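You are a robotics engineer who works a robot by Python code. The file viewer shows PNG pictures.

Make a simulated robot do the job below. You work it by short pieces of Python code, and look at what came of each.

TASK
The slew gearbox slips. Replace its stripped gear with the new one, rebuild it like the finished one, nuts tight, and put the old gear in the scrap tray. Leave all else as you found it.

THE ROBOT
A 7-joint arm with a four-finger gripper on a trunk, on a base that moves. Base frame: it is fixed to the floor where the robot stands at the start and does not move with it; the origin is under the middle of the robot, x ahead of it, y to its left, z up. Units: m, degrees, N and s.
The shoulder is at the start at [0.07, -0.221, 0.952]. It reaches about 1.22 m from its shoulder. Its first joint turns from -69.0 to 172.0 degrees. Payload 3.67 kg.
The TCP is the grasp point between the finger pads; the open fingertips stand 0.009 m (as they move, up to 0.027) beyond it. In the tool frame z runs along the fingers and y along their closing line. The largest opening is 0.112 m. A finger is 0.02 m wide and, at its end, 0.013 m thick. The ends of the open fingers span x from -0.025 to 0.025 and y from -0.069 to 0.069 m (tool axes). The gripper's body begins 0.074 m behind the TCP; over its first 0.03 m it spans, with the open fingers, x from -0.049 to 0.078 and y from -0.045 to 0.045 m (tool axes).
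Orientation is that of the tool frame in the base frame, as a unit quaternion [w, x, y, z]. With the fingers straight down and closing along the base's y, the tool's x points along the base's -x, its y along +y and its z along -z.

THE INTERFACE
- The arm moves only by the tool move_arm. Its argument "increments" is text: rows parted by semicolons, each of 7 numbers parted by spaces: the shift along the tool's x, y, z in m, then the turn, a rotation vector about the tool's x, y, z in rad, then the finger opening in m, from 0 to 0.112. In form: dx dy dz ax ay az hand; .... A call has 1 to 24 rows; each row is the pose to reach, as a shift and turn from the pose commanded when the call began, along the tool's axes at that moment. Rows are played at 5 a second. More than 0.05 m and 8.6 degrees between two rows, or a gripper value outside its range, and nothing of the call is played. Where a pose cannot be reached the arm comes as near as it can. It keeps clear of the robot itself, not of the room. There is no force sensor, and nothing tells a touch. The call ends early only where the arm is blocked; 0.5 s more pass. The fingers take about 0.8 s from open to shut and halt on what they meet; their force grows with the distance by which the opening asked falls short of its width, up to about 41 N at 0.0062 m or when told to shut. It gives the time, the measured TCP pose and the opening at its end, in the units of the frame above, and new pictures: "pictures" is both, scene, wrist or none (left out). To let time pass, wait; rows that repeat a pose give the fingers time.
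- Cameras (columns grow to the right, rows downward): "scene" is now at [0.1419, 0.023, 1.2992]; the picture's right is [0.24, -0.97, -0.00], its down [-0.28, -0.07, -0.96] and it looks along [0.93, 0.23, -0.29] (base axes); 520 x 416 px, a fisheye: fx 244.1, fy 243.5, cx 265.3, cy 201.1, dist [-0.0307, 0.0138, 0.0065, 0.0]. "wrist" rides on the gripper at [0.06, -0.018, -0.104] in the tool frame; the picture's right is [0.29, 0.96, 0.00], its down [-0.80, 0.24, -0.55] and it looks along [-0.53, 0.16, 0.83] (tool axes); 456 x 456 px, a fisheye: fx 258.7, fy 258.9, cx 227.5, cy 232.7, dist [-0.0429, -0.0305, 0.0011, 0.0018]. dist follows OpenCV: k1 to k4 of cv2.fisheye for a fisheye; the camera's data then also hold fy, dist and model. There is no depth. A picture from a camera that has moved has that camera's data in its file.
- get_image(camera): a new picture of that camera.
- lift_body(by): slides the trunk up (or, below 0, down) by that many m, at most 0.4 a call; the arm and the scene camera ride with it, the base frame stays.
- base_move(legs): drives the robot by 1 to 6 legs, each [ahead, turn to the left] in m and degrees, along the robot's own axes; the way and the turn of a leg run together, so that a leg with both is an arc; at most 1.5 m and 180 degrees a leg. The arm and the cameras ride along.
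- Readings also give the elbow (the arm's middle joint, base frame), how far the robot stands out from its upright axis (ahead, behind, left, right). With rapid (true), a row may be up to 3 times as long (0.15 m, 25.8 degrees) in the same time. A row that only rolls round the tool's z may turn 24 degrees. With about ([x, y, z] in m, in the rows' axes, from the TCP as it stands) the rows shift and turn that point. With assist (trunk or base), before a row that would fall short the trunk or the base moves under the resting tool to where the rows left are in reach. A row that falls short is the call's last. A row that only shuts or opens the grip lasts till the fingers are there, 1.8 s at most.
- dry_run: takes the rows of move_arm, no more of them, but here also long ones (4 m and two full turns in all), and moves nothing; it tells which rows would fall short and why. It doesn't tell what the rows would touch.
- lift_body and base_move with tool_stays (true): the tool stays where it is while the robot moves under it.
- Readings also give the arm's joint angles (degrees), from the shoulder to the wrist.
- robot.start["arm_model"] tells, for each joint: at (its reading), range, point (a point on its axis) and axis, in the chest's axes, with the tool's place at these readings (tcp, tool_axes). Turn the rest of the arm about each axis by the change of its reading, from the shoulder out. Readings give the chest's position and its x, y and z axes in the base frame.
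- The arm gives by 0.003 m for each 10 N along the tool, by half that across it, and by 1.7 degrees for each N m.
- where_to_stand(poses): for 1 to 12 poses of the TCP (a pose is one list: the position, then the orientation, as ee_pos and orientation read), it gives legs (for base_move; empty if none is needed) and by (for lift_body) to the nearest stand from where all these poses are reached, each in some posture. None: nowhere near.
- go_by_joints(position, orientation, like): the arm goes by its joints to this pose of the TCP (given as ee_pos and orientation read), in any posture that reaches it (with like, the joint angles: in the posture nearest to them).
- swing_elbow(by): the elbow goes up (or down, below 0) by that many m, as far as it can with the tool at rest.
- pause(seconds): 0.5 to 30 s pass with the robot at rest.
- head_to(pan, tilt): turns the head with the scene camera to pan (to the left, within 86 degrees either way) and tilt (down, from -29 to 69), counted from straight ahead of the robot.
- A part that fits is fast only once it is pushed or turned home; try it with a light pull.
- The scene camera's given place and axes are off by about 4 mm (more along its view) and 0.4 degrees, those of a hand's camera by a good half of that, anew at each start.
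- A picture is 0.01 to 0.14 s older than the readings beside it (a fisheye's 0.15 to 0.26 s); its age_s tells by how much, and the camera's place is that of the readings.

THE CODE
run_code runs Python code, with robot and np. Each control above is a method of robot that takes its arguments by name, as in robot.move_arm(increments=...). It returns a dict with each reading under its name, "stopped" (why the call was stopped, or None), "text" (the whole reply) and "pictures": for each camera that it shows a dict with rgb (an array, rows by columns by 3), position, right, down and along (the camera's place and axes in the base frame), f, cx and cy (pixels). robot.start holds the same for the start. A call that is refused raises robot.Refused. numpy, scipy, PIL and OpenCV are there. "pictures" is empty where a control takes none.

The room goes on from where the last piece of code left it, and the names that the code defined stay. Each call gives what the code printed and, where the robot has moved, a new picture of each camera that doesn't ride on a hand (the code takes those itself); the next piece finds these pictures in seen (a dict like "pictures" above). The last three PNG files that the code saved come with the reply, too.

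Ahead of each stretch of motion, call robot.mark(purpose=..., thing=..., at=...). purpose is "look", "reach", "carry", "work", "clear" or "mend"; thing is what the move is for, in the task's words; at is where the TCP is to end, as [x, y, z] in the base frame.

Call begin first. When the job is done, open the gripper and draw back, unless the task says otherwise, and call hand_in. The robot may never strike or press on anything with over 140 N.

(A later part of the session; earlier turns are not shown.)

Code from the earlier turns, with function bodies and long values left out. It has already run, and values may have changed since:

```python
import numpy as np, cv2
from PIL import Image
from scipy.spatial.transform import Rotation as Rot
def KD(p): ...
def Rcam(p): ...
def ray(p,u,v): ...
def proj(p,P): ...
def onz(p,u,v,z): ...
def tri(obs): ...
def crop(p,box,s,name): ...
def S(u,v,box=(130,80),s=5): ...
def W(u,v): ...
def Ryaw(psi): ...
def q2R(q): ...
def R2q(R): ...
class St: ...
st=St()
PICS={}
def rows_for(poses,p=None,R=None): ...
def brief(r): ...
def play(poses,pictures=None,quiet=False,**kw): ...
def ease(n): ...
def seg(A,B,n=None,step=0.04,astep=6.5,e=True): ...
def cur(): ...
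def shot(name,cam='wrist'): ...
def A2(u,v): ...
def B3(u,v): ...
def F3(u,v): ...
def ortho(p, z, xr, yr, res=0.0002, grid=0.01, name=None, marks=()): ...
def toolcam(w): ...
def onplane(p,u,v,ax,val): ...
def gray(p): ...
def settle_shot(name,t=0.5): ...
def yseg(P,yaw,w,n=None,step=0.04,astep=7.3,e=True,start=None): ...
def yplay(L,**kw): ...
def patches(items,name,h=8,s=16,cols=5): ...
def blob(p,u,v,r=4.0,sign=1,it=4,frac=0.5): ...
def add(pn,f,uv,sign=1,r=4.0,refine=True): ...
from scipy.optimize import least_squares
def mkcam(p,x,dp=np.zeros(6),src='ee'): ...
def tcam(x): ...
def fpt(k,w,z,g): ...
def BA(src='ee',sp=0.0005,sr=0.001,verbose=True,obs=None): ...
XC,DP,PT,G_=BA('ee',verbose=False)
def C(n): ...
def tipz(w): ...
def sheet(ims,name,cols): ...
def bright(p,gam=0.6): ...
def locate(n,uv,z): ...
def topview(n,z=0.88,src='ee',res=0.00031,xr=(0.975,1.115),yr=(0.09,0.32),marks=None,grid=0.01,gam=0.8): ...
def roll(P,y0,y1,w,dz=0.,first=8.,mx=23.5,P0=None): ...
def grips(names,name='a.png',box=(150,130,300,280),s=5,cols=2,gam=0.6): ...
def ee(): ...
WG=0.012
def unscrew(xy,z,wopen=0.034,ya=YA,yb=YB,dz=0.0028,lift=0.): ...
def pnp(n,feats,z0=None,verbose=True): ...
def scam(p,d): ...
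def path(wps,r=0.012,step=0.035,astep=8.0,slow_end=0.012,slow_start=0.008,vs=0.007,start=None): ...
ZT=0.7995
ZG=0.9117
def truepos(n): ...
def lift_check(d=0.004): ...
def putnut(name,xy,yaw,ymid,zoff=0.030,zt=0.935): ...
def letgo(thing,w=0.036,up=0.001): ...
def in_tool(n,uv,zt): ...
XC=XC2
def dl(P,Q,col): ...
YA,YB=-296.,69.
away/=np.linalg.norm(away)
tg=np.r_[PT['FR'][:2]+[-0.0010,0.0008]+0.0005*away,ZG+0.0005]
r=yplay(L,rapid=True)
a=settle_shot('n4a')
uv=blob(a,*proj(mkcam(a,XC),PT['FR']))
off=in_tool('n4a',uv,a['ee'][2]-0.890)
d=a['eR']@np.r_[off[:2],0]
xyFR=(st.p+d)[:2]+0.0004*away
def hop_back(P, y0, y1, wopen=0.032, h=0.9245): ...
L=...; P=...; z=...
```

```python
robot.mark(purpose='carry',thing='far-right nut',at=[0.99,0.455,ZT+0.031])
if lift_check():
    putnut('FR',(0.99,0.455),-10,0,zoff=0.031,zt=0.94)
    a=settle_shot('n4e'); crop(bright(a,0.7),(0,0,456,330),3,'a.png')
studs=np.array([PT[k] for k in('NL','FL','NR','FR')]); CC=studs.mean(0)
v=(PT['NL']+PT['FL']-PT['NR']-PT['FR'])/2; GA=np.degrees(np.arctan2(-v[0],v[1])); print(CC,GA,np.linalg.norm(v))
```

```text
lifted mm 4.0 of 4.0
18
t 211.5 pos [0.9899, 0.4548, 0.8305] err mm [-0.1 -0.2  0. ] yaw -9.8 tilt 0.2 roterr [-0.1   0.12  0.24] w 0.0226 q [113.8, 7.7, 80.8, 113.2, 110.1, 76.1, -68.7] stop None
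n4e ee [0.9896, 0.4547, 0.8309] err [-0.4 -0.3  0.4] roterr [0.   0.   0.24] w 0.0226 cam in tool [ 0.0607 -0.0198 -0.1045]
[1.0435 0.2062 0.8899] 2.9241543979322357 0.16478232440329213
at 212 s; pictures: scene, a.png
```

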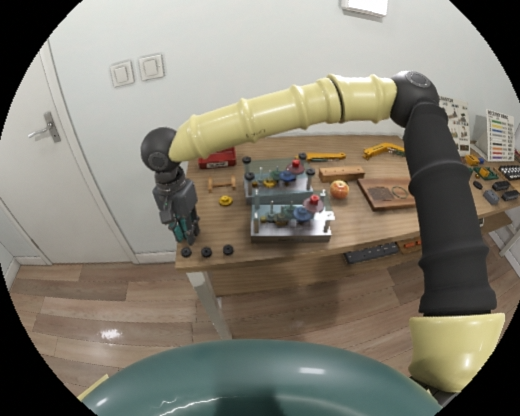

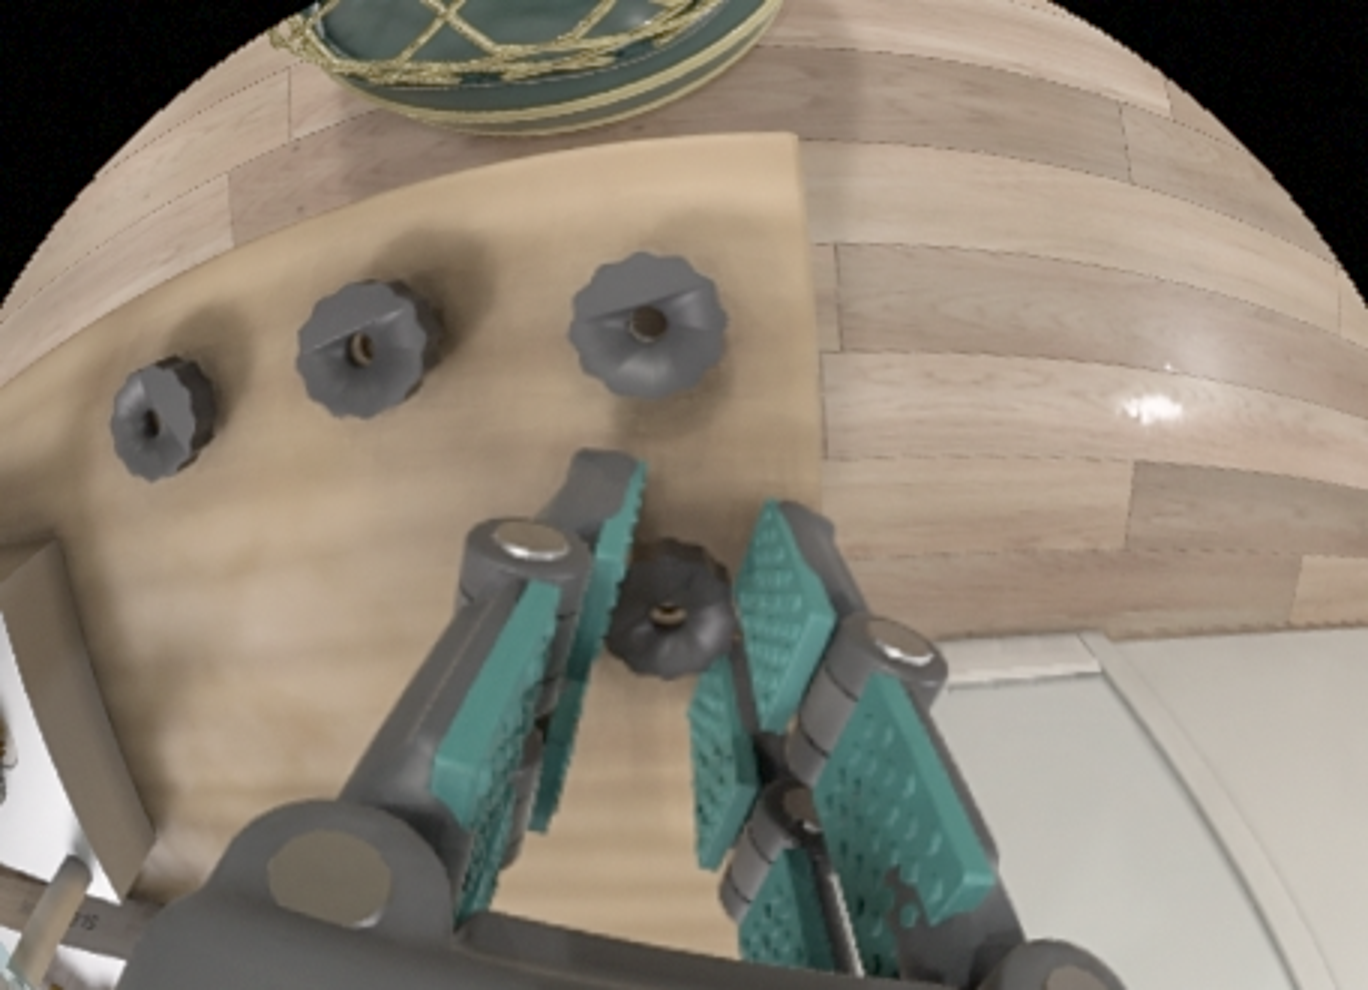

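```python
letgo('far-right nut')
YC=GA-90
tg=np.r_[CC[:2]+[-0.001,0.001],0.912]
robot.mark(purpose='reach',thing='cover',at=list(np.r_[tg[:2],0.891]))
L=path([(st.p+[0,0,0.03],st.yaw,0.04),(np.r_[st.p[:2]+[0.01,-0.02],0.95],-30,0.07),(tg+[0,0,0.03],YC,0.112),(tg,YC,0.112)],r=[0.012,0.04,0.015],slow_end=0.004)
print(len(L)); yplay(L)
a=settle_shot('c1'); pnp('c1',['W','Y','G','B','R','NL','FL']); crop(bright(a,0.8),(0,0,456,400),3,'a.png')
ortho(bright(C('c1'),0.8),0.882,(0.975,1.115),(0.09,0.32),0.00016,marks=[(P[0],P[1],0.002) for P in PT.values()],name='b.png');
```

```text
15
t 216.2 pos [1.0436, 0.2054, 0.9127] err mm [ 1.1 -1.8  0.7] yaw -87.0 tilt 0.2 roterr [0.16 0.   0.08] w 0.1114 q [129.6, 35.5, 69.4, 123.6, 119.2, 76.8, -13.7] stop None
c1 ee [1.0436, 0.2054, 0.9129] err [ 1.1 -1.8  0.9] roterr [0.16 0.   0.08] w 0.1114 cam in tool [ 0.0595 -0.0193 -0.1047]
c1 true pos [1.0433 0.2086 0.9128] d [-0.34  3.24 -0.1 ] [ 0.04 -0.02 -0.28] res [[0.8, -0.2], [0.3, -0.1], [-0.0, -0.3], [-0.4, -0.4], [-0.4, 0.1], [-3.2, 2.1], [0.6, 1.3]]
at 217 s; pictures: scene, a.png, b.png
```

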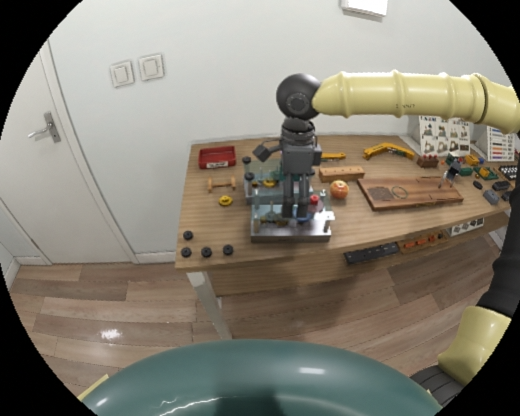

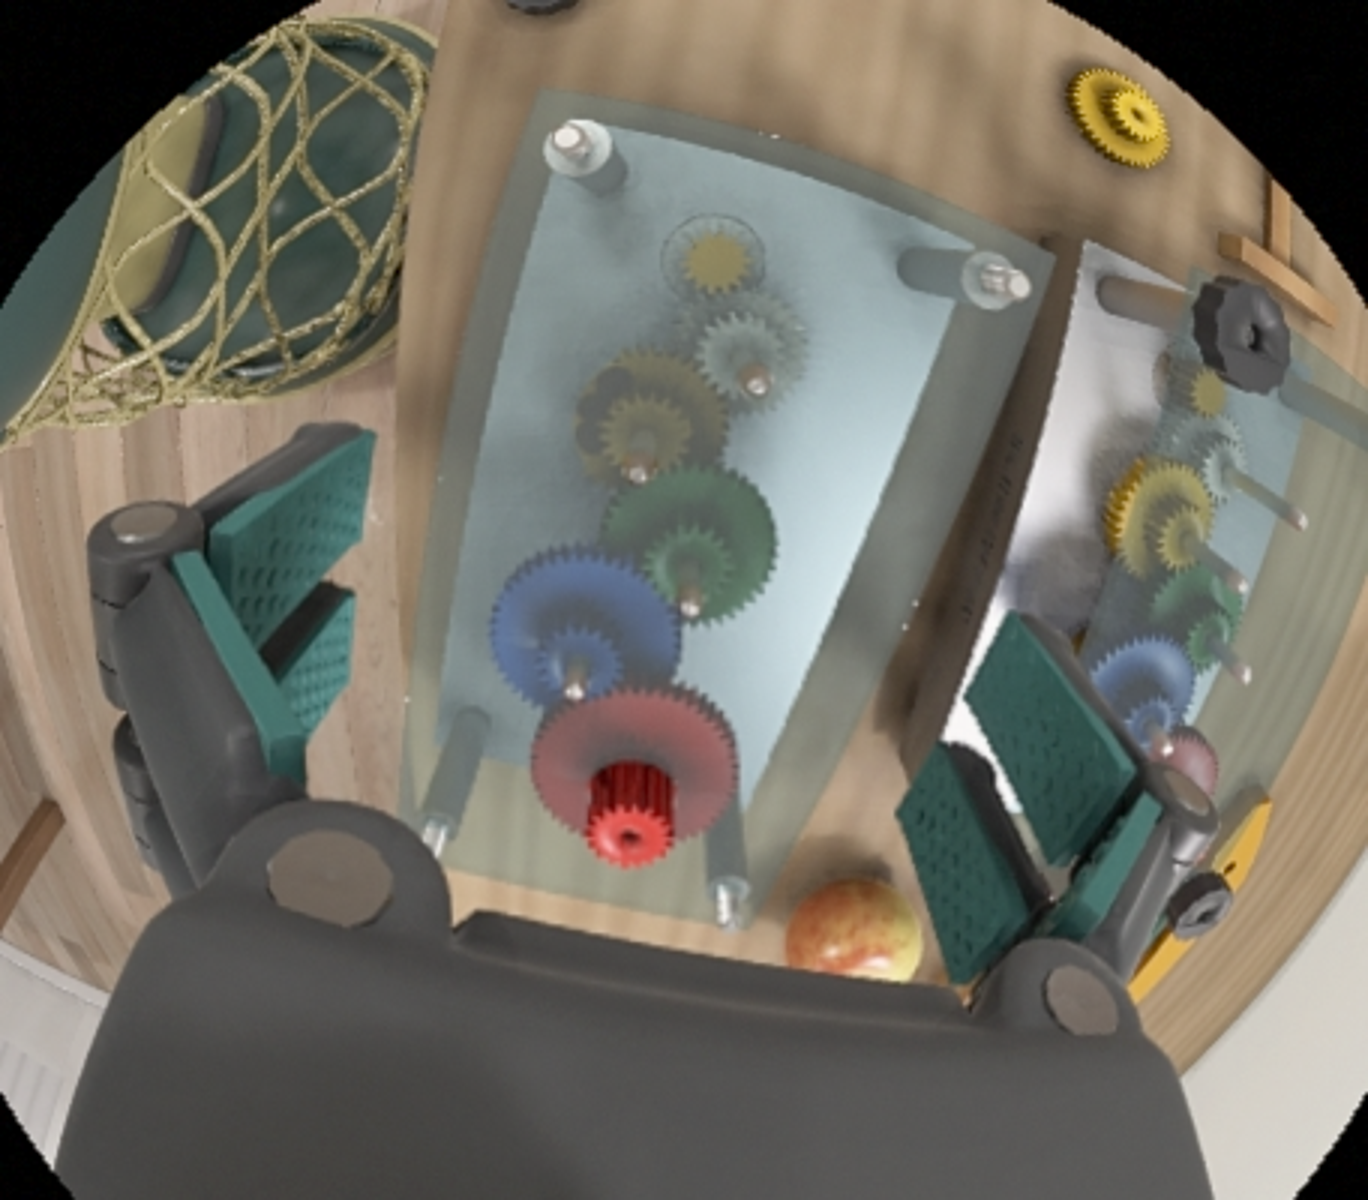

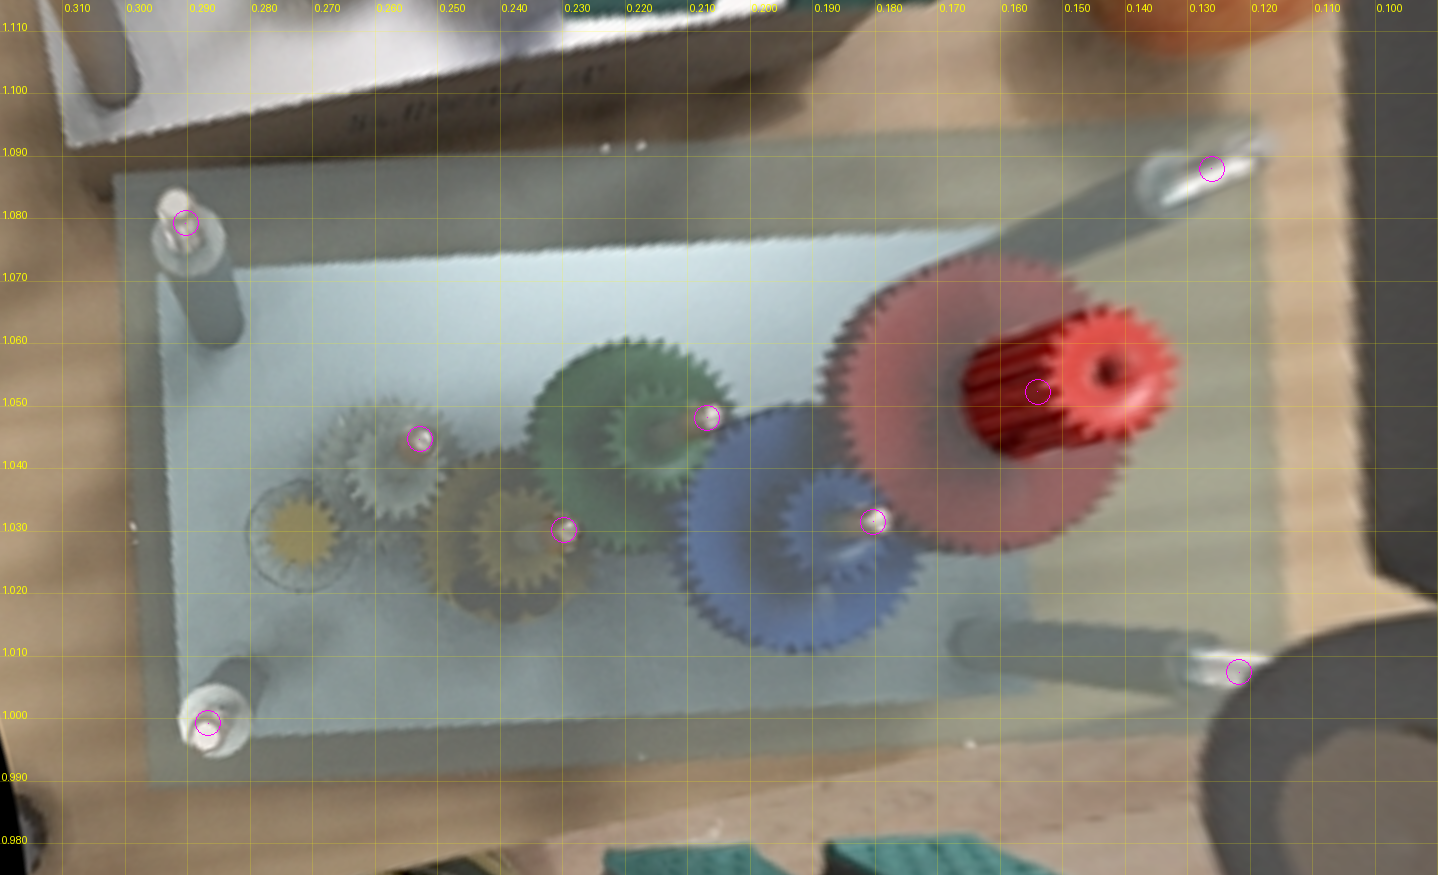

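```python
P=np.r_[st.p[:2]+[0.0002,-0.002],0.8897]
yplay(yseg(P,YC,0.112,n=3)+[(P,YC,0.104),(P,YC,0.088)])
a=settle_shot('c2'); pnp('c2',['W','Y','G','B','R'])
COVER=dict(cmd=st.p.copy(),true=truepos('c2'))
robot.mark(purpose='work',thing='cover',at=list(P+[0,0,0.035]))
yplay([(P+[0,0,h],YC,0.088) for h in(0.002,0.005,0.009)])
b=settle_shot('c3'); pnp('c3',['W','Y','G','B','R'])
sheet([Image.fromarray(bright(x,0.8)['rgb']).crop((80,0,400,330)).resize((800,825),Image.BICUBIC) for x in(a,b)],'a.png',2)
```

```text
t 218.6 pos [1.0416, 0.2047, 0.8901] err mm [-1.1 -0.5  0.4] yaw -86.9 tilt 0.2 roterr [0.16 0.   0.15] w 0.1004 q [127.9, 35.6, 68.8, 124.7, 116.9, 75.6, -12.8] stop None
c2 ee [1.0418, 0.2044, 0.8901] err [-0.9 -0.8  0.4] roterr [0.16 0.   0.08] w 0.1004 cam in tool [ 0.0586 -0.0186 -0.1046]
c2 true pos [1.0428 0.2074 0.89  ] d [ 0.96  3.   -0.14] [ 0.01 -0.01 -0.13] res [[0.9, 0.5], [-0.2, 0.0], [0.3, -0.6], [-0.3, -0.2], [-0.2, 0.1]]
t 220.0 pos [1.044, 0.2043, 0.8981] err mm [ 1.3 -0.9 -0.6] yaw -86.9 tilt 0.2 roterr [0.16 0.   0.15] w 0.1004 q [128.4, 35.6, 69.1, 124.3, 117.6, 76.2, -13.1] stop None
c3 ee [1.0441, 0.2043, 0.8981] err [ 1.4 -0.9 -0.6] roterr [0.16 0.   0.15] w 0.1004 cam in tool [ 0.0592 -0.0208 -0.1044]
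c3 true pos [1.0431 0.2079 0.8977] d [-0.95  3.64 -0.42] [ 0.01 -0.01 -0.25] res [[0.5, 0.6], [-0.0, 0.0], [0.0, -0.8], [-0.3, -0.5], [-0.2, 0.3]]
at 221 s; pictures: scene, a.png
```

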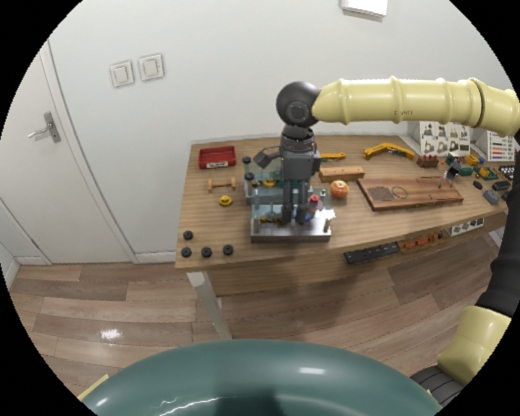

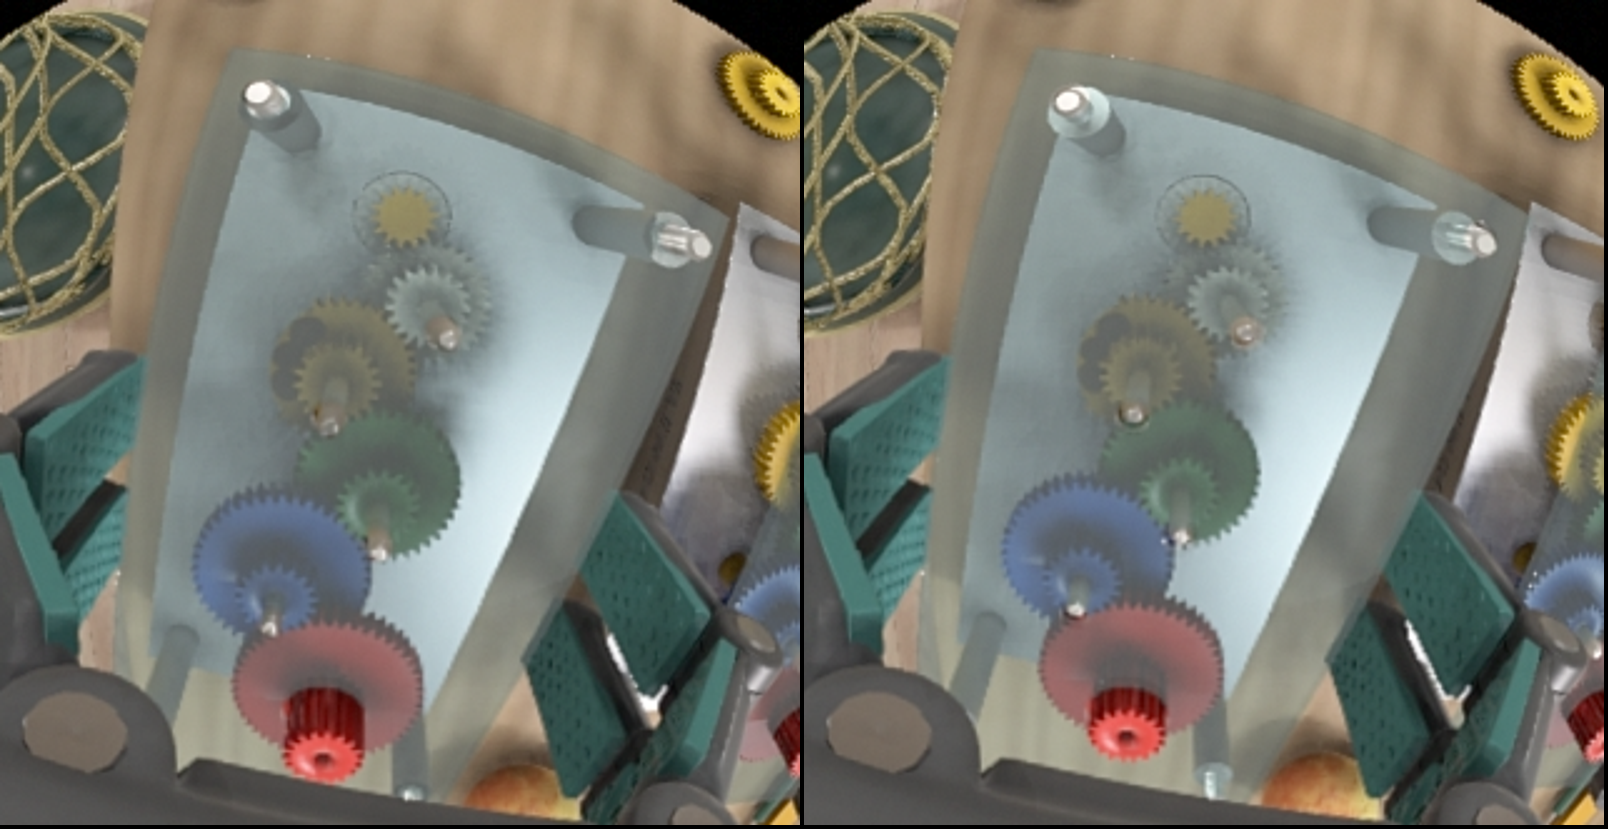

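```python
cx,cy=1.038,-0.003; YD=-78.5; zc=0.8142
robot.mark(purpose='carry',thing='cover',at=[cx,cy,zc])
L=path([(np.r_[st.p[:2],0.935],YC,0.088),([cx,cy,0.935],YD,0.088),([cx,cy,zc],YD,0.088)],r=[0.018,0.025],step=0.03,slow_start=0.01,slow_end=0.01,vs=0.006)
print(len(L)); yplay(L)
a=settle_shot('c4'); crop(bright(a,0.8),(0,0,456,400),3,'a.png')
```

```text
17
t 224.2 pos [1.0384, -0.0047, 0.8142] err mm [ 0.4 -1.7  0. ] yaw -78.7 tilt 0.4 roterr [ 0.12 -0.4  -0.22] w 0.1004 q [125.1, 62.1, 61.4, 132.3, 103.5, 81.6, -35.6] stop None
c4 ee [1.0384, -0.0048, 0.8142] err [ 0.4 -1.8  0. ] roterr [ 0.12 -0.4  -0.22] w 0.1004 cam in tool [ 0.0587 -0.0198 -0.104 ]
at 225 s; pictures: scene, a.png
```

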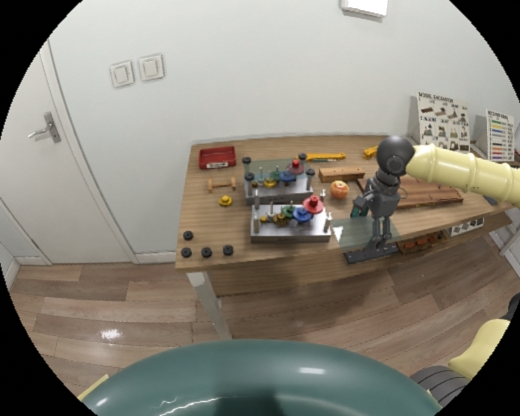

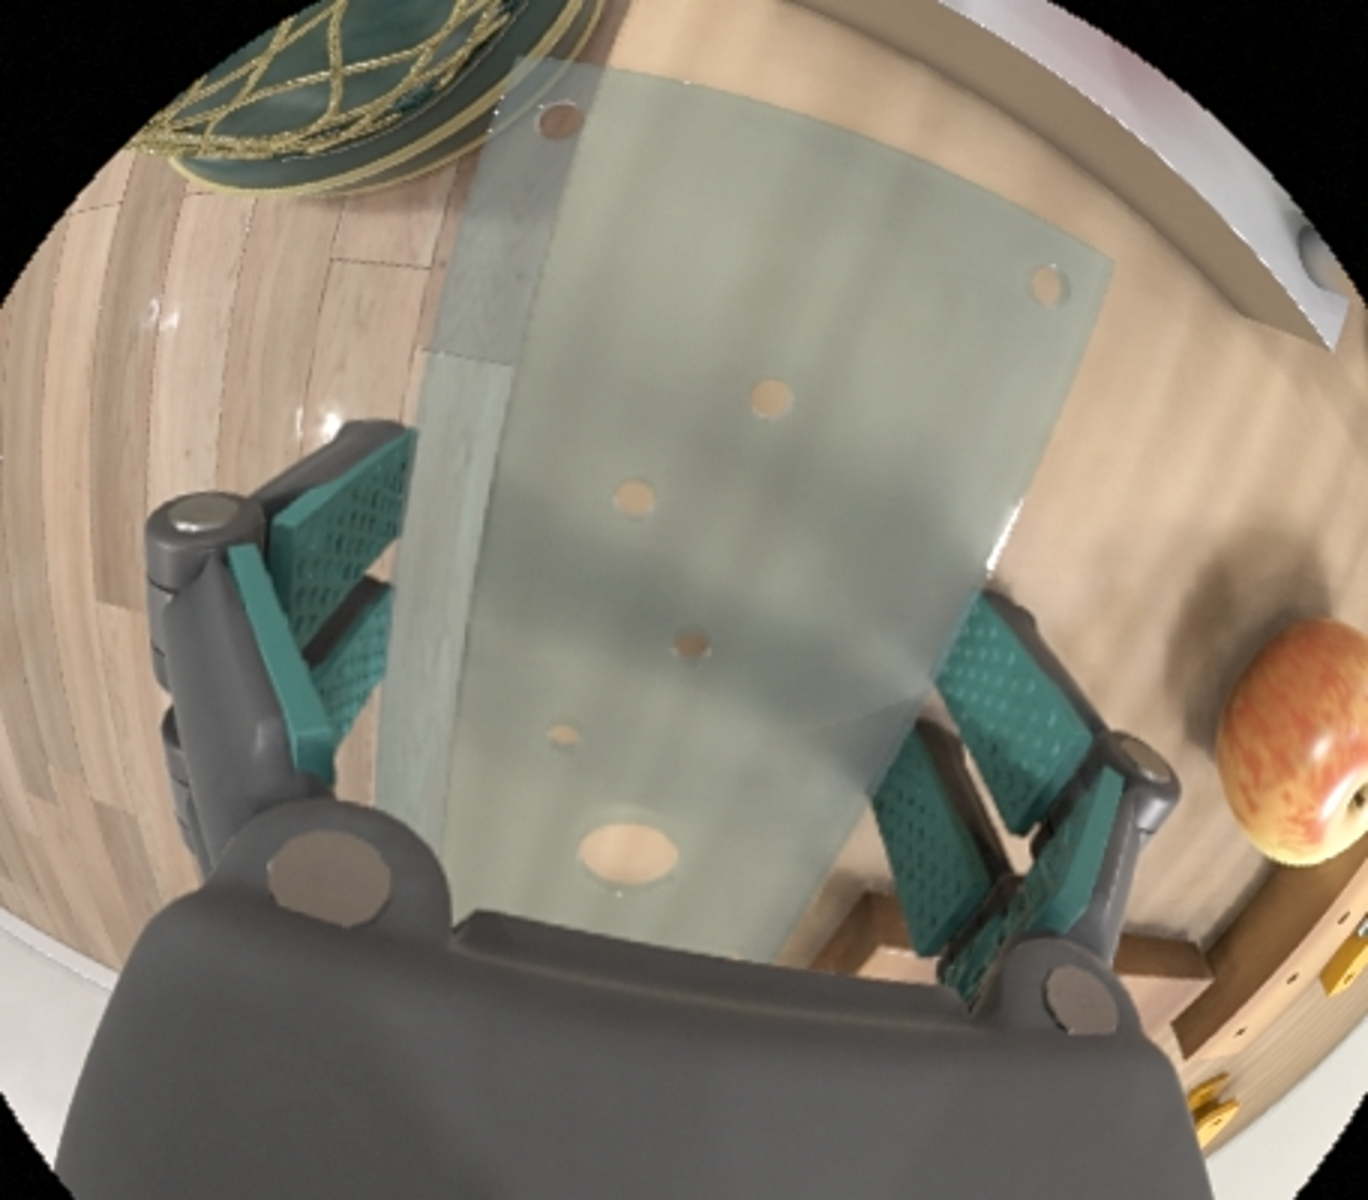

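```python
P=st.p+[0,0,-0.001]
yplay([(P,YD,0.088),(P,YD,0.088)])
COVER['down']=st.p.copy(); COVER['down_ee']=ee()
robot.mark(purpose='clear',thing='cover',at=list(P+[0,0,0.04]))
yplay([(P,YD,0.104),(P,YD,0.112)],quiet=True)
YR=-52.
tg=np.r_[PT['R'][:2]+[-0.0005,-0.0003],0.928]
robot.mark(purpose='reach',thing='red gear',at=list(np.r_[tg[:2],0.906]))
L=path([(st.p+[0,0,0.04],st.yaw,0.112),(np.r_[st.p[:2]+[0,0.01],0.945],-70,0.075),(tg+[0,0,0.017],YR,0.036),(tg,YR,0.032)],r=[0.015,0.04,0.008],slow_end=0.002)
print(len(L)); yplay(L)
a=settle_shot('r1'); pnp('r1',['W','Y','G','B','R']); crop(bright(a,0.8),(0,0,456,400),3,'a.png')
crop(bright(a,0.8),(130,30,320,230),6,'b.png')
```

```text
t 225.1 pos [1.0383, -0.0049, 0.8141] err mm [ 0.3 -1.9  0.9] yaw -78.6 tilt 0.5 roterr [ 0.05 -0.48 -0.05] w 0.1004 q [125.1, 62.2, 61.4, 132.4, 103.4, 81.6, -35.7] stop None
12
t 229.7 pos [1.0506, 0.1528, 0.9279] err mm [-1.2 -0.9 -0.1] yaw -52.1 tilt 0.2 roterr [ 0.1   0.21 -0.1 ] w 0.0316 q [127.9, 42.1, 72.2, 123.8, 118.0, 82.7, -52.1] stop None
r1 ee [1.0506, 0.153, 0.928] err [-1.2 -0.7  0. ] roterr [ 0.1   0.21 -0.1 ] w 0.0316 cam in tool [ 0.0605 -0.0179 -0.1033]
r1 true pos [1.0517 0.1571 0.927 ] d [ 1.12  4.08 -0.96] [ 0.02 -0.01 -0.1 ] res [[0.6, 0.4], [-11.3, 2.7], [0.3, -0.3], [0.0, -0.4], [-0.2, -0.1]]
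at 230 s; pictures: scene, a.png, b.png
```

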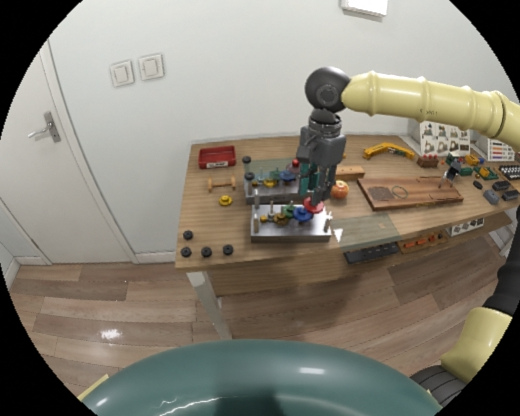

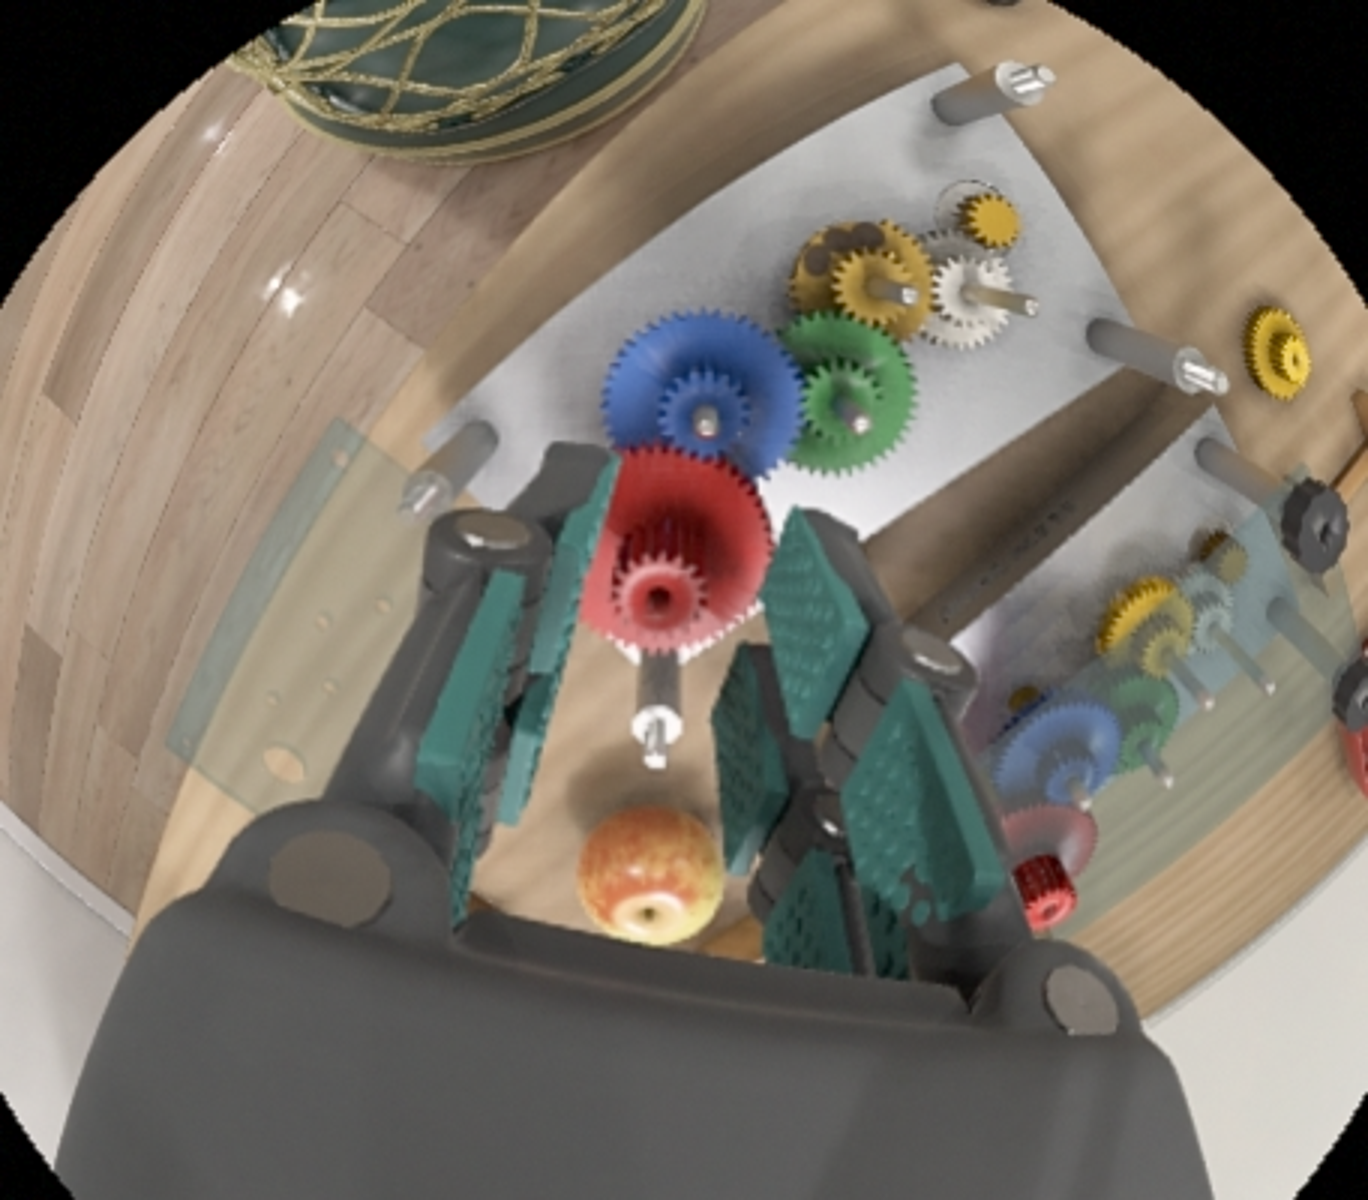

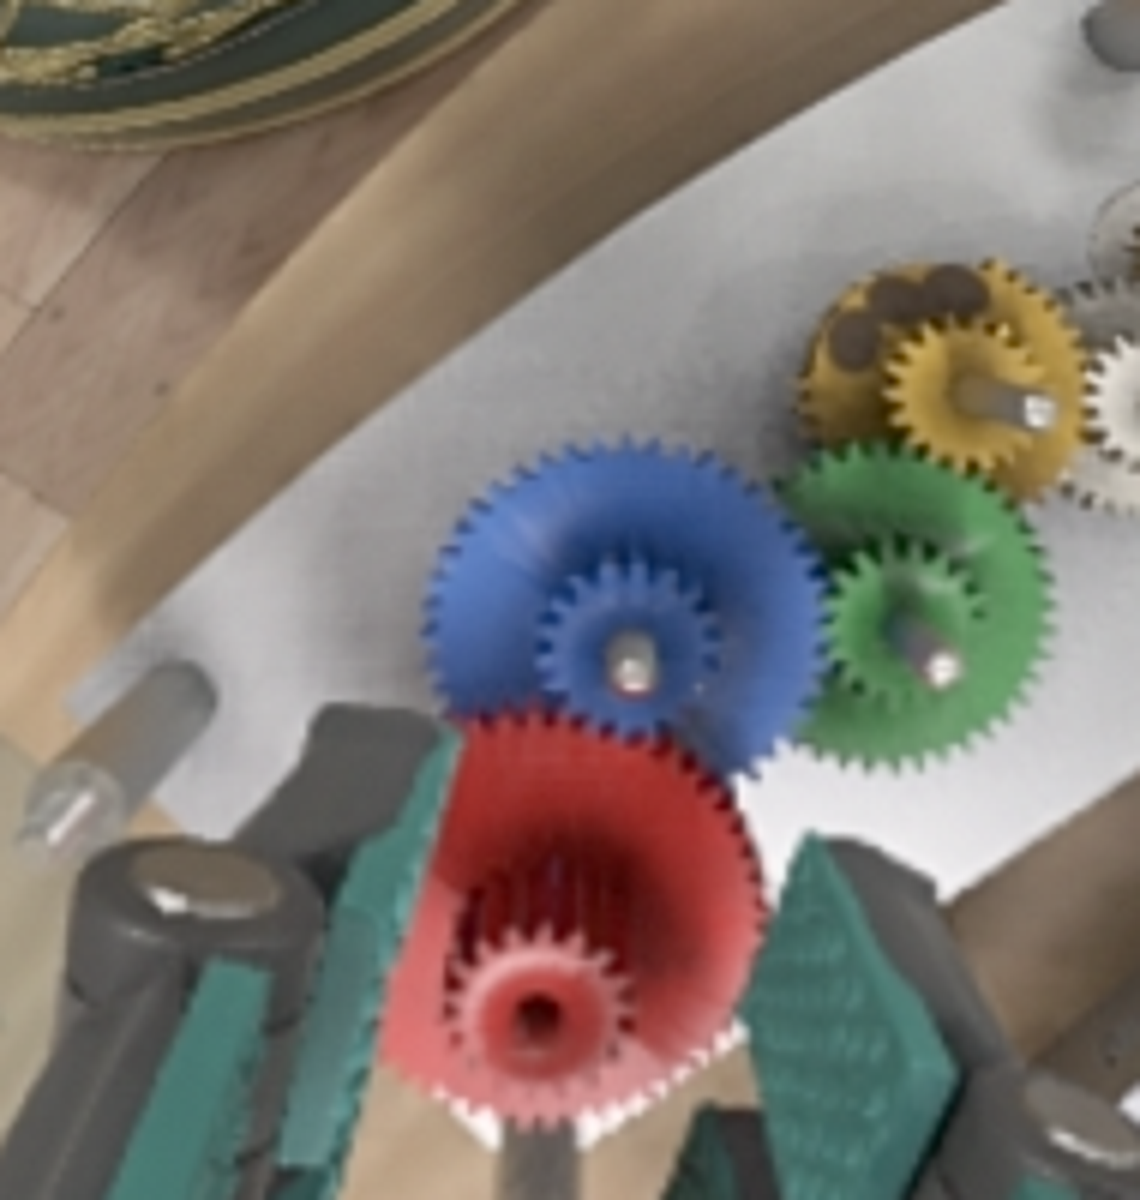

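```python
BIAS=np.array([0.001,0.0035,-0.0005])
def pnp(n,feats,verbose=True,man=None,r=4.0,upd=True):
    global BIAS
    p=PICS[n]; d=np.r_[BIAS,0,0,0]; man=man or {}
    fs=list(feats)+[f for f in man if f not in feats]
    for it in range(2):
        c0=mkcam(p,XC,d)
        obs=np.array([man[f] if f in man else blob(p,*proj(c0,PT[f]),r=r,sign=-1 if f in('R','new') else 1) for f in fs]); X=np.array([PT[f] for f in fs])
        s=least_squares(lambda d:np.r_[((proj(mkcam(p,XC,d),X)-obs)/0.3).ravel(),(d[:2]-BIAS[:2])/0.002,(d[2]+0.0003)/0.0008,d[3:]/0.0012],d,x_scale=0.001,loss='cauchy'); d=s.x
    if verbose: print(n,'true',p['ee']+d[:3],'true-cmd',np.round((p['ee']+d[:3]-p['cmd'][0])*1000,1),'bias',np.round(d[:3]*1000,1),np.round(np.degrees(d[3:]),2),'res',dict(zip(fs,np.round(proj(mkcam(p,XC,d),X)-obs,1).tolist())))
    DP[n]=d; p['obs']=dict(zip(fs,obs))
    if upd: BIAS=d[:3].copy()
    return d
for n in('c1','r1'):
    pnp(n,['W','Y','G','B','R'])
    uv=proj(C(n),PT['new']); print('new',uv,np.array(blob(PICS[n],*uv,r=3,sign=-1))-uv)
patches([(n+' '+f,PICS[n],proj(C(n),PT[f])) for n in('c1','r1') for f in('W','Y','G','B','R','new','NL','FL','FR','NL2')],'a.png',h=10,s=13)
```

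```text
c1 true [1.0432 0.2088 0.9128] true-cmd [0.7 1.5 0.8] bias [-0.4  3.4 -0.1] [-0.   -0.   -0.03] res {'W': [1.2, 0.1], 'Y': [0.6, 0.0], 'G': [-0.0, -0.1], 'B': [-0.4, -0.4], 'R': [-0.7, 0.2]}
new [378.0639  40.5333] [ 0.6947 -2.645 ]
r1 true [1.0515 0.1573 0.9277] true-cmd [-0.3  3.6 -0.3] bias [ 0.9  4.3 -0.3] [ 0.01 -0.   -0.04] res {'W': [-0.0, 0.9], 'Y': [0.3, 0.3], 'G': [0.0, -0.1], 'B': [0.0, -0.2], 'R': [-0.2, -0.0]}
new [429.134  120.5432] [ 0.9069 -0.7064]
at 230 s; pictures: a.png
```

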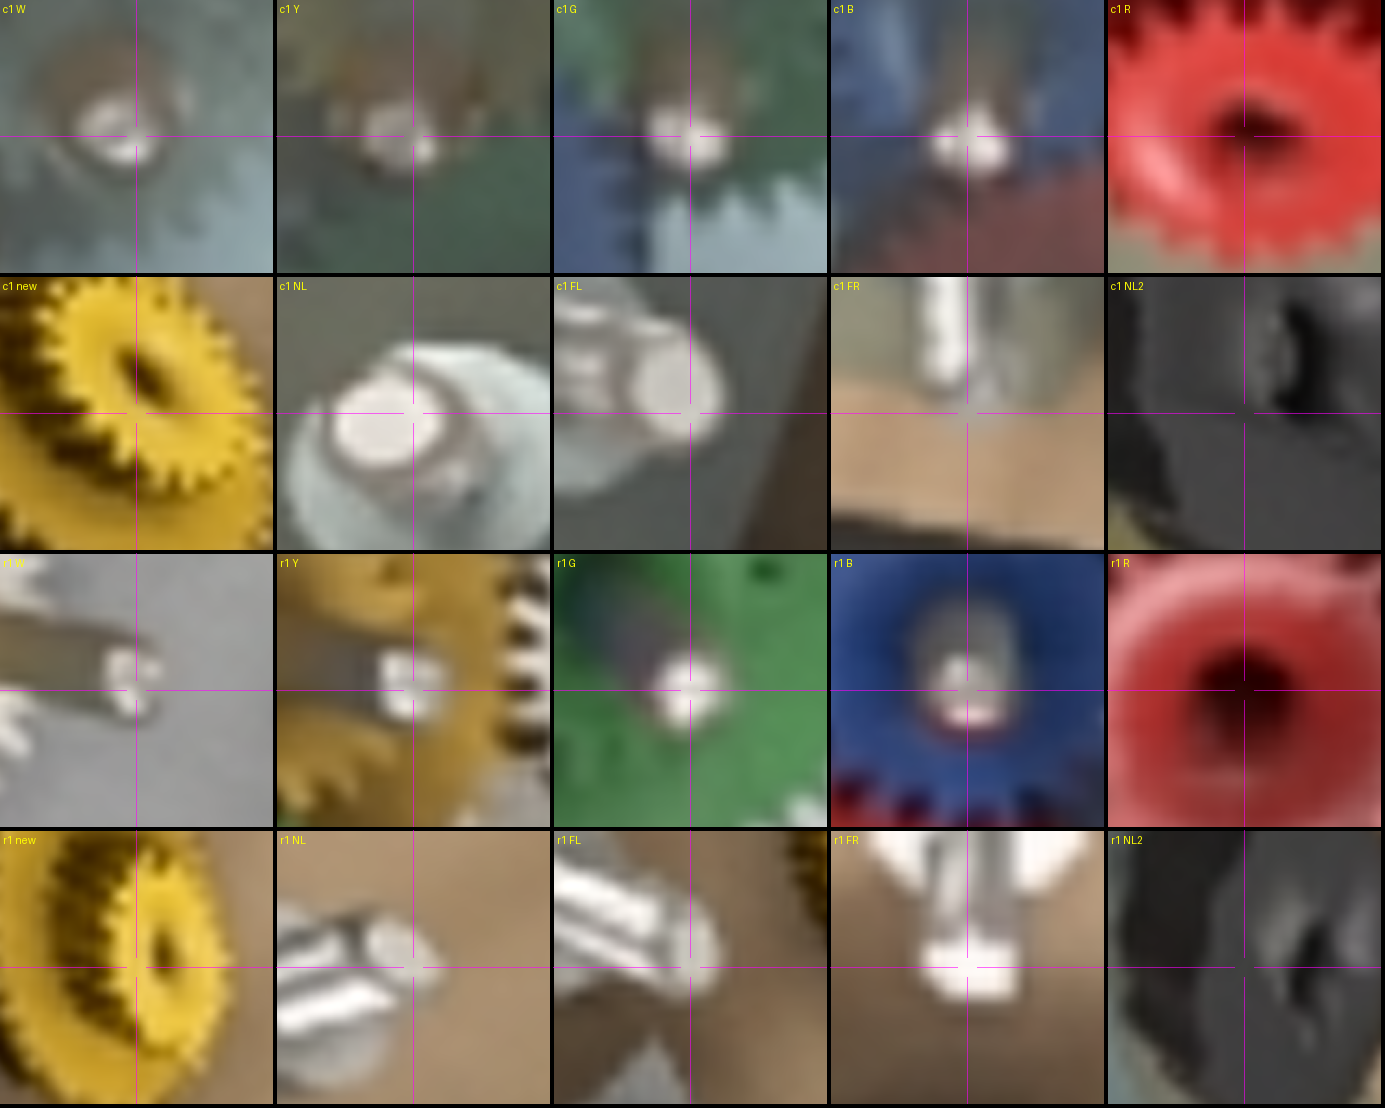

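```python
def pp(n,f,du,dv,s=13): return tuple(proj(C(n),PT[f])+np.array([du,dv])/s)
O2={}
for n in('c1','r1'):
    for f in('W','Y','G','B','R'): O2[(n,f)]=tuple(PICS[n]['obs'][f])
O2[('c1','NL')]=pp('c1','NL',385-413,422-413); O2[('c1','FL')]=pp('c1','FL',675-690,388-413); O2[('c1','new')]=pp('c1','new',144-136,377-413)
O2[('r1','NL')]=pp('r1','NL',403-413,955-967); O2[('r1','FL')]=pp('r1','FL',696-690,952-967); O2[('r1','FR')]=pp('r1','FR',2,4); O2[('r1','new')]=pp('r1','new',165-136,955-967)
O2[('r1','NL2')]=pp('r1','NL2',1283-1244,945-967); O2[('c1','NL2')]=pp('c1','NL2',1262-1244,355-413)
BOXF=['W','Y','G','B','R','NL','FL','NR','FR']
def moved(P,m):
    return Rot.from_euler('z',m[2]).apply(P-CC)+CC+[m[0],m[1],0]
def res(z):
    m=z[:3]; out=[]
    for i,n in enumerate(('c1','r1')):
        d=z[3+6*i:9+6*i]; c=mkcam(PICS[n],XC,d)
        for (nn,f),uv in O2.items():
            if nn==n: out+=list((proj(c,moved(PT[f],m) if f in BOXF else PT[f])-uv)/(1.0 if f=='NL2' else 0.35))
        out+=list((d[:3]-[0.001,0.001,-0.0003])/[0.002,0.002,0.0008])+list(d[3:]/0.0012)
    return np.array(out)
s=least_squares(res,np.zeros(15),x_scale=0.001,loss='soft_l1'); m=s.x[:3]; print(m[:2]*1000,np.degrees(m[2]),s.x[3:]*1000,np.round(s.fun,1))
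PT0=dict(PT)
for f in BOXF: PT[f]=moved(PT0[f],m)
CC=moved(CC,m); GA+=np.degrees(m[2]); DP['c1']=s.x[3:9]; DP['r1']=s.x[9:15]; BIAS=DP['r1'][:3].copy()
print({f:PT[f] for f in BOXF},CC,GA)
ims=[]
for f,zs,Rs in(('R',(0.895,0.875),(0.0097,0.0255)),('B',(0.875,0.865),(0.0097,0.0235)),('G',(0.865,0.855),(0.0097,0.021)),('Y',(0.855,0.845),(0.0097,0.019))):
    P=PT[f]
    for z,R_ in zip(zs,Rs): ims.append(ortho(bright(C('r1'),0.8),z,(P[0]-0.028,P[0]+0.028),(P[1]-0.028,P[1]+0.028),0.00015,grid=0,marks=[(P[0],P[1],R_)]))
sheet(ims,'a.png',4)
```

```text
[ 0.0266 -3.9959] 0.5484913760696468 [-0.331  -0.5587  0.0058 -0.1428  0.0221 -1.1251  1.2673  0.2945 -0.6565 -0.7325  0.1377  1.0396] [ 0.6 -0.5 -0.2  0.4 -0.4 -0.5 -0.6 -0.4  0.   0.8  0.4 -0.5 -0.3  1.9  0.   0.2  0.1 -0.4 -0.7 -0.8  0.4 -0.1  0.  -0.9 -0.3  0.3  0.1 -0.4  0.2 -0.8 -0.2
 -0.1  0.1  1.1 -0.2 -0.4 -0.5  0.1  1.7  0.3 -0.6  0.1 -0.1 -0.1  0.1 -0.4 -0.4 -0.6  0.1  0.9]
{'W': array([1.0443, 0.2488, 0.8838]), 'Y': array([1.0301, 0.2257, 0.8835]), 'G': array([1.0482, 0.2029, 0.8834]), 'B': array([1.0318, 0.1762, 0.8829]), 'R': array([1.0528, 0.1501, 0.8944]), 'NL': array([0.9985, 0.2823, 0.8901]), 'FL': array([1.0785, 0.2866, 0.8905]), 'NR': array([1.0082, 0.1174, 0.8892]), 'FR': array([1.0888, 0.1226, 0.89  ])} [1.0435 0.2022 0.8899] 3.4726457740018826
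at 230 s; pictures: a.png
```

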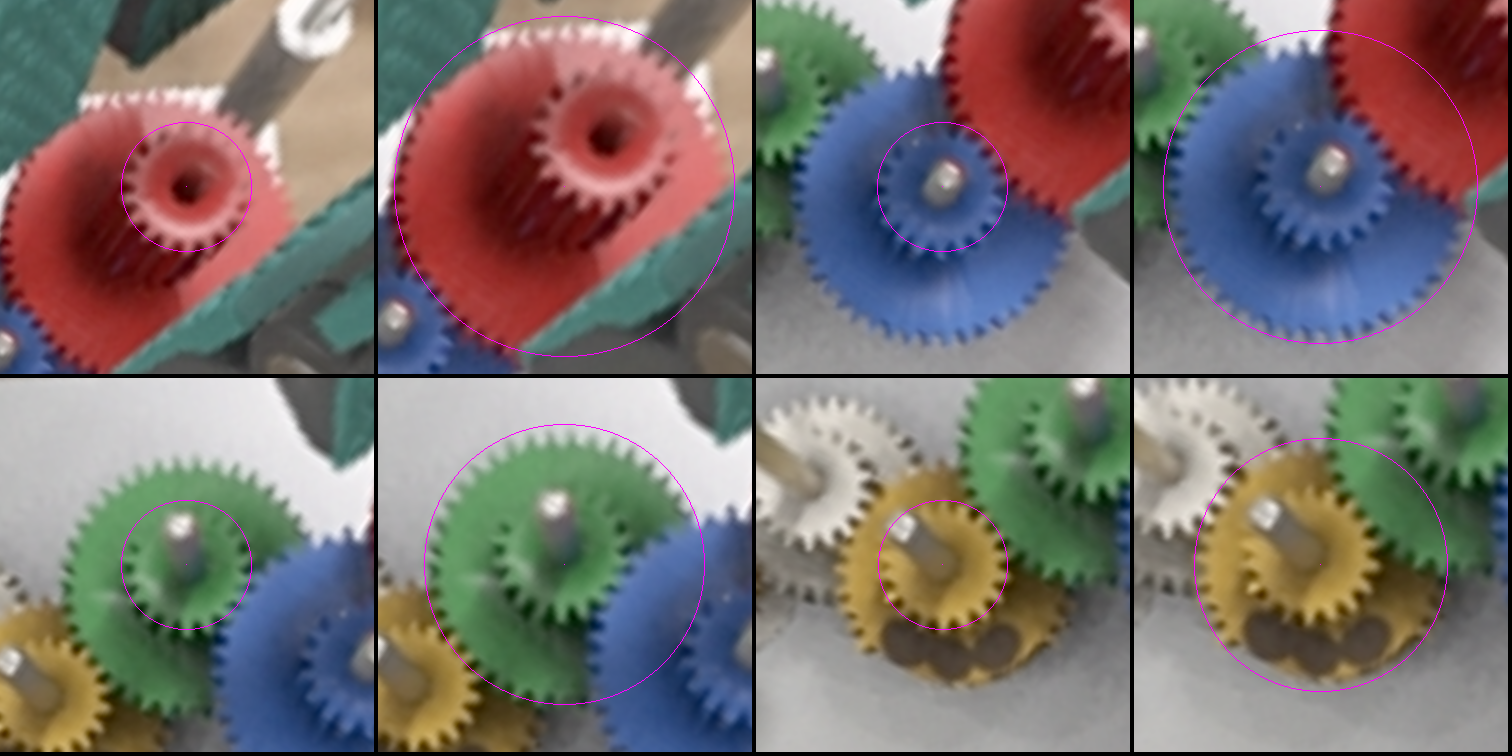

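```python
WP=0.006
GEAR={}
d=PT['R']-truepos('r1'); print(d)
P=np.r_[(st.p+d)[:2],0.9062]
yplay([((st.p*[0,0,1]+P*[1,1,0])-[0,0,0.005],YR,0.030)]+[(P+[0,0,0.008],YR,0.029),(P,YR,0.028),(P,YR,0.022),(P,YR,WP)])
a=settle_shot('r2'); pnp('r2',['W','Y','G','B'])
GEAR['R']=dict(cmd=st.p.copy(),yaw=YR,true=truepos('r2'),pic='r2')
robot.mark(purpose='work',thing='red gear',at=list(P+[0,0,0.025]))
yplay([(P+[0,0,h],YR,WP) for h in(0.003,0.008,0.014,0.021)])
b=settle_shot('r3'); pnp('r3',['W','Y','G','B'])
grips(['r2','r3'],box=(150,70,330,270),s=4,gam=0.8)
```

```text
[ 0.001  -0.0032 -0.033 ]
t 232.0 pos [1.0527, 0.1487, 0.9073] err mm [-0.1 -1.8  1.1] yaw -52.1 tilt 0.4 roterr [ 0.25  0.26 -0.1 ] w 0.0135 q [126.1, 42.8, 71.7, 124.7, 115.9, 81.8, -51.8] stop None
r2 ee [1.0527, 0.1486, 0.9073] err [-0.1 -1.9  1.1] roterr [ 0.25  0.26 -0.1 ] w 0.0135 cam in tool [ 0.0608 -0.0179 -0.1036]
r2 true [1.0534 0.1488 0.9071] true-cmd [ 0.6 -1.7  0.9] bias [ 0.7  0.2 -0.2] [-0.    0.    0.01] res {'W': [-0.1, 0.1], 'Y': [0.0, -0.1], 'G': [0.3, -0.2], 'B': [-0.1, 0.2]}
t 233.7 pos [1.0528, 0.1498, 0.9245] err mm [ 0.  -0.7 -2.7] yaw -52.1 tilt 0.5 roterr [ 0.3   0.36 -0.1 ] w 0.0135 q [127.2, 42.9, 72.5, 123.9, 117.5, 82.9, -52.4] stop None
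r3 ee [1.0528, 0.1498, 0.9246] err [ 0.  -0.7 -2.6] roterr [ 0.3   0.36 -0.1 ] w 0.0135 cam in tool [ 0.0606 -0.0206 -0.1042]
r3 true [1.0534 0.1485 0.9247] true-cmd [ 0.6 -2.  -2.5] bias [ 0.6 -1.3  0.1] [0. 0. 0.] res {'W': [0.1, -0.1], 'Y': [-0.1, 0.1], 'G': [0.2, -0.1], 'B': [-0.2, 0.1]}
at 234 s; pictures: scene, a.png
```

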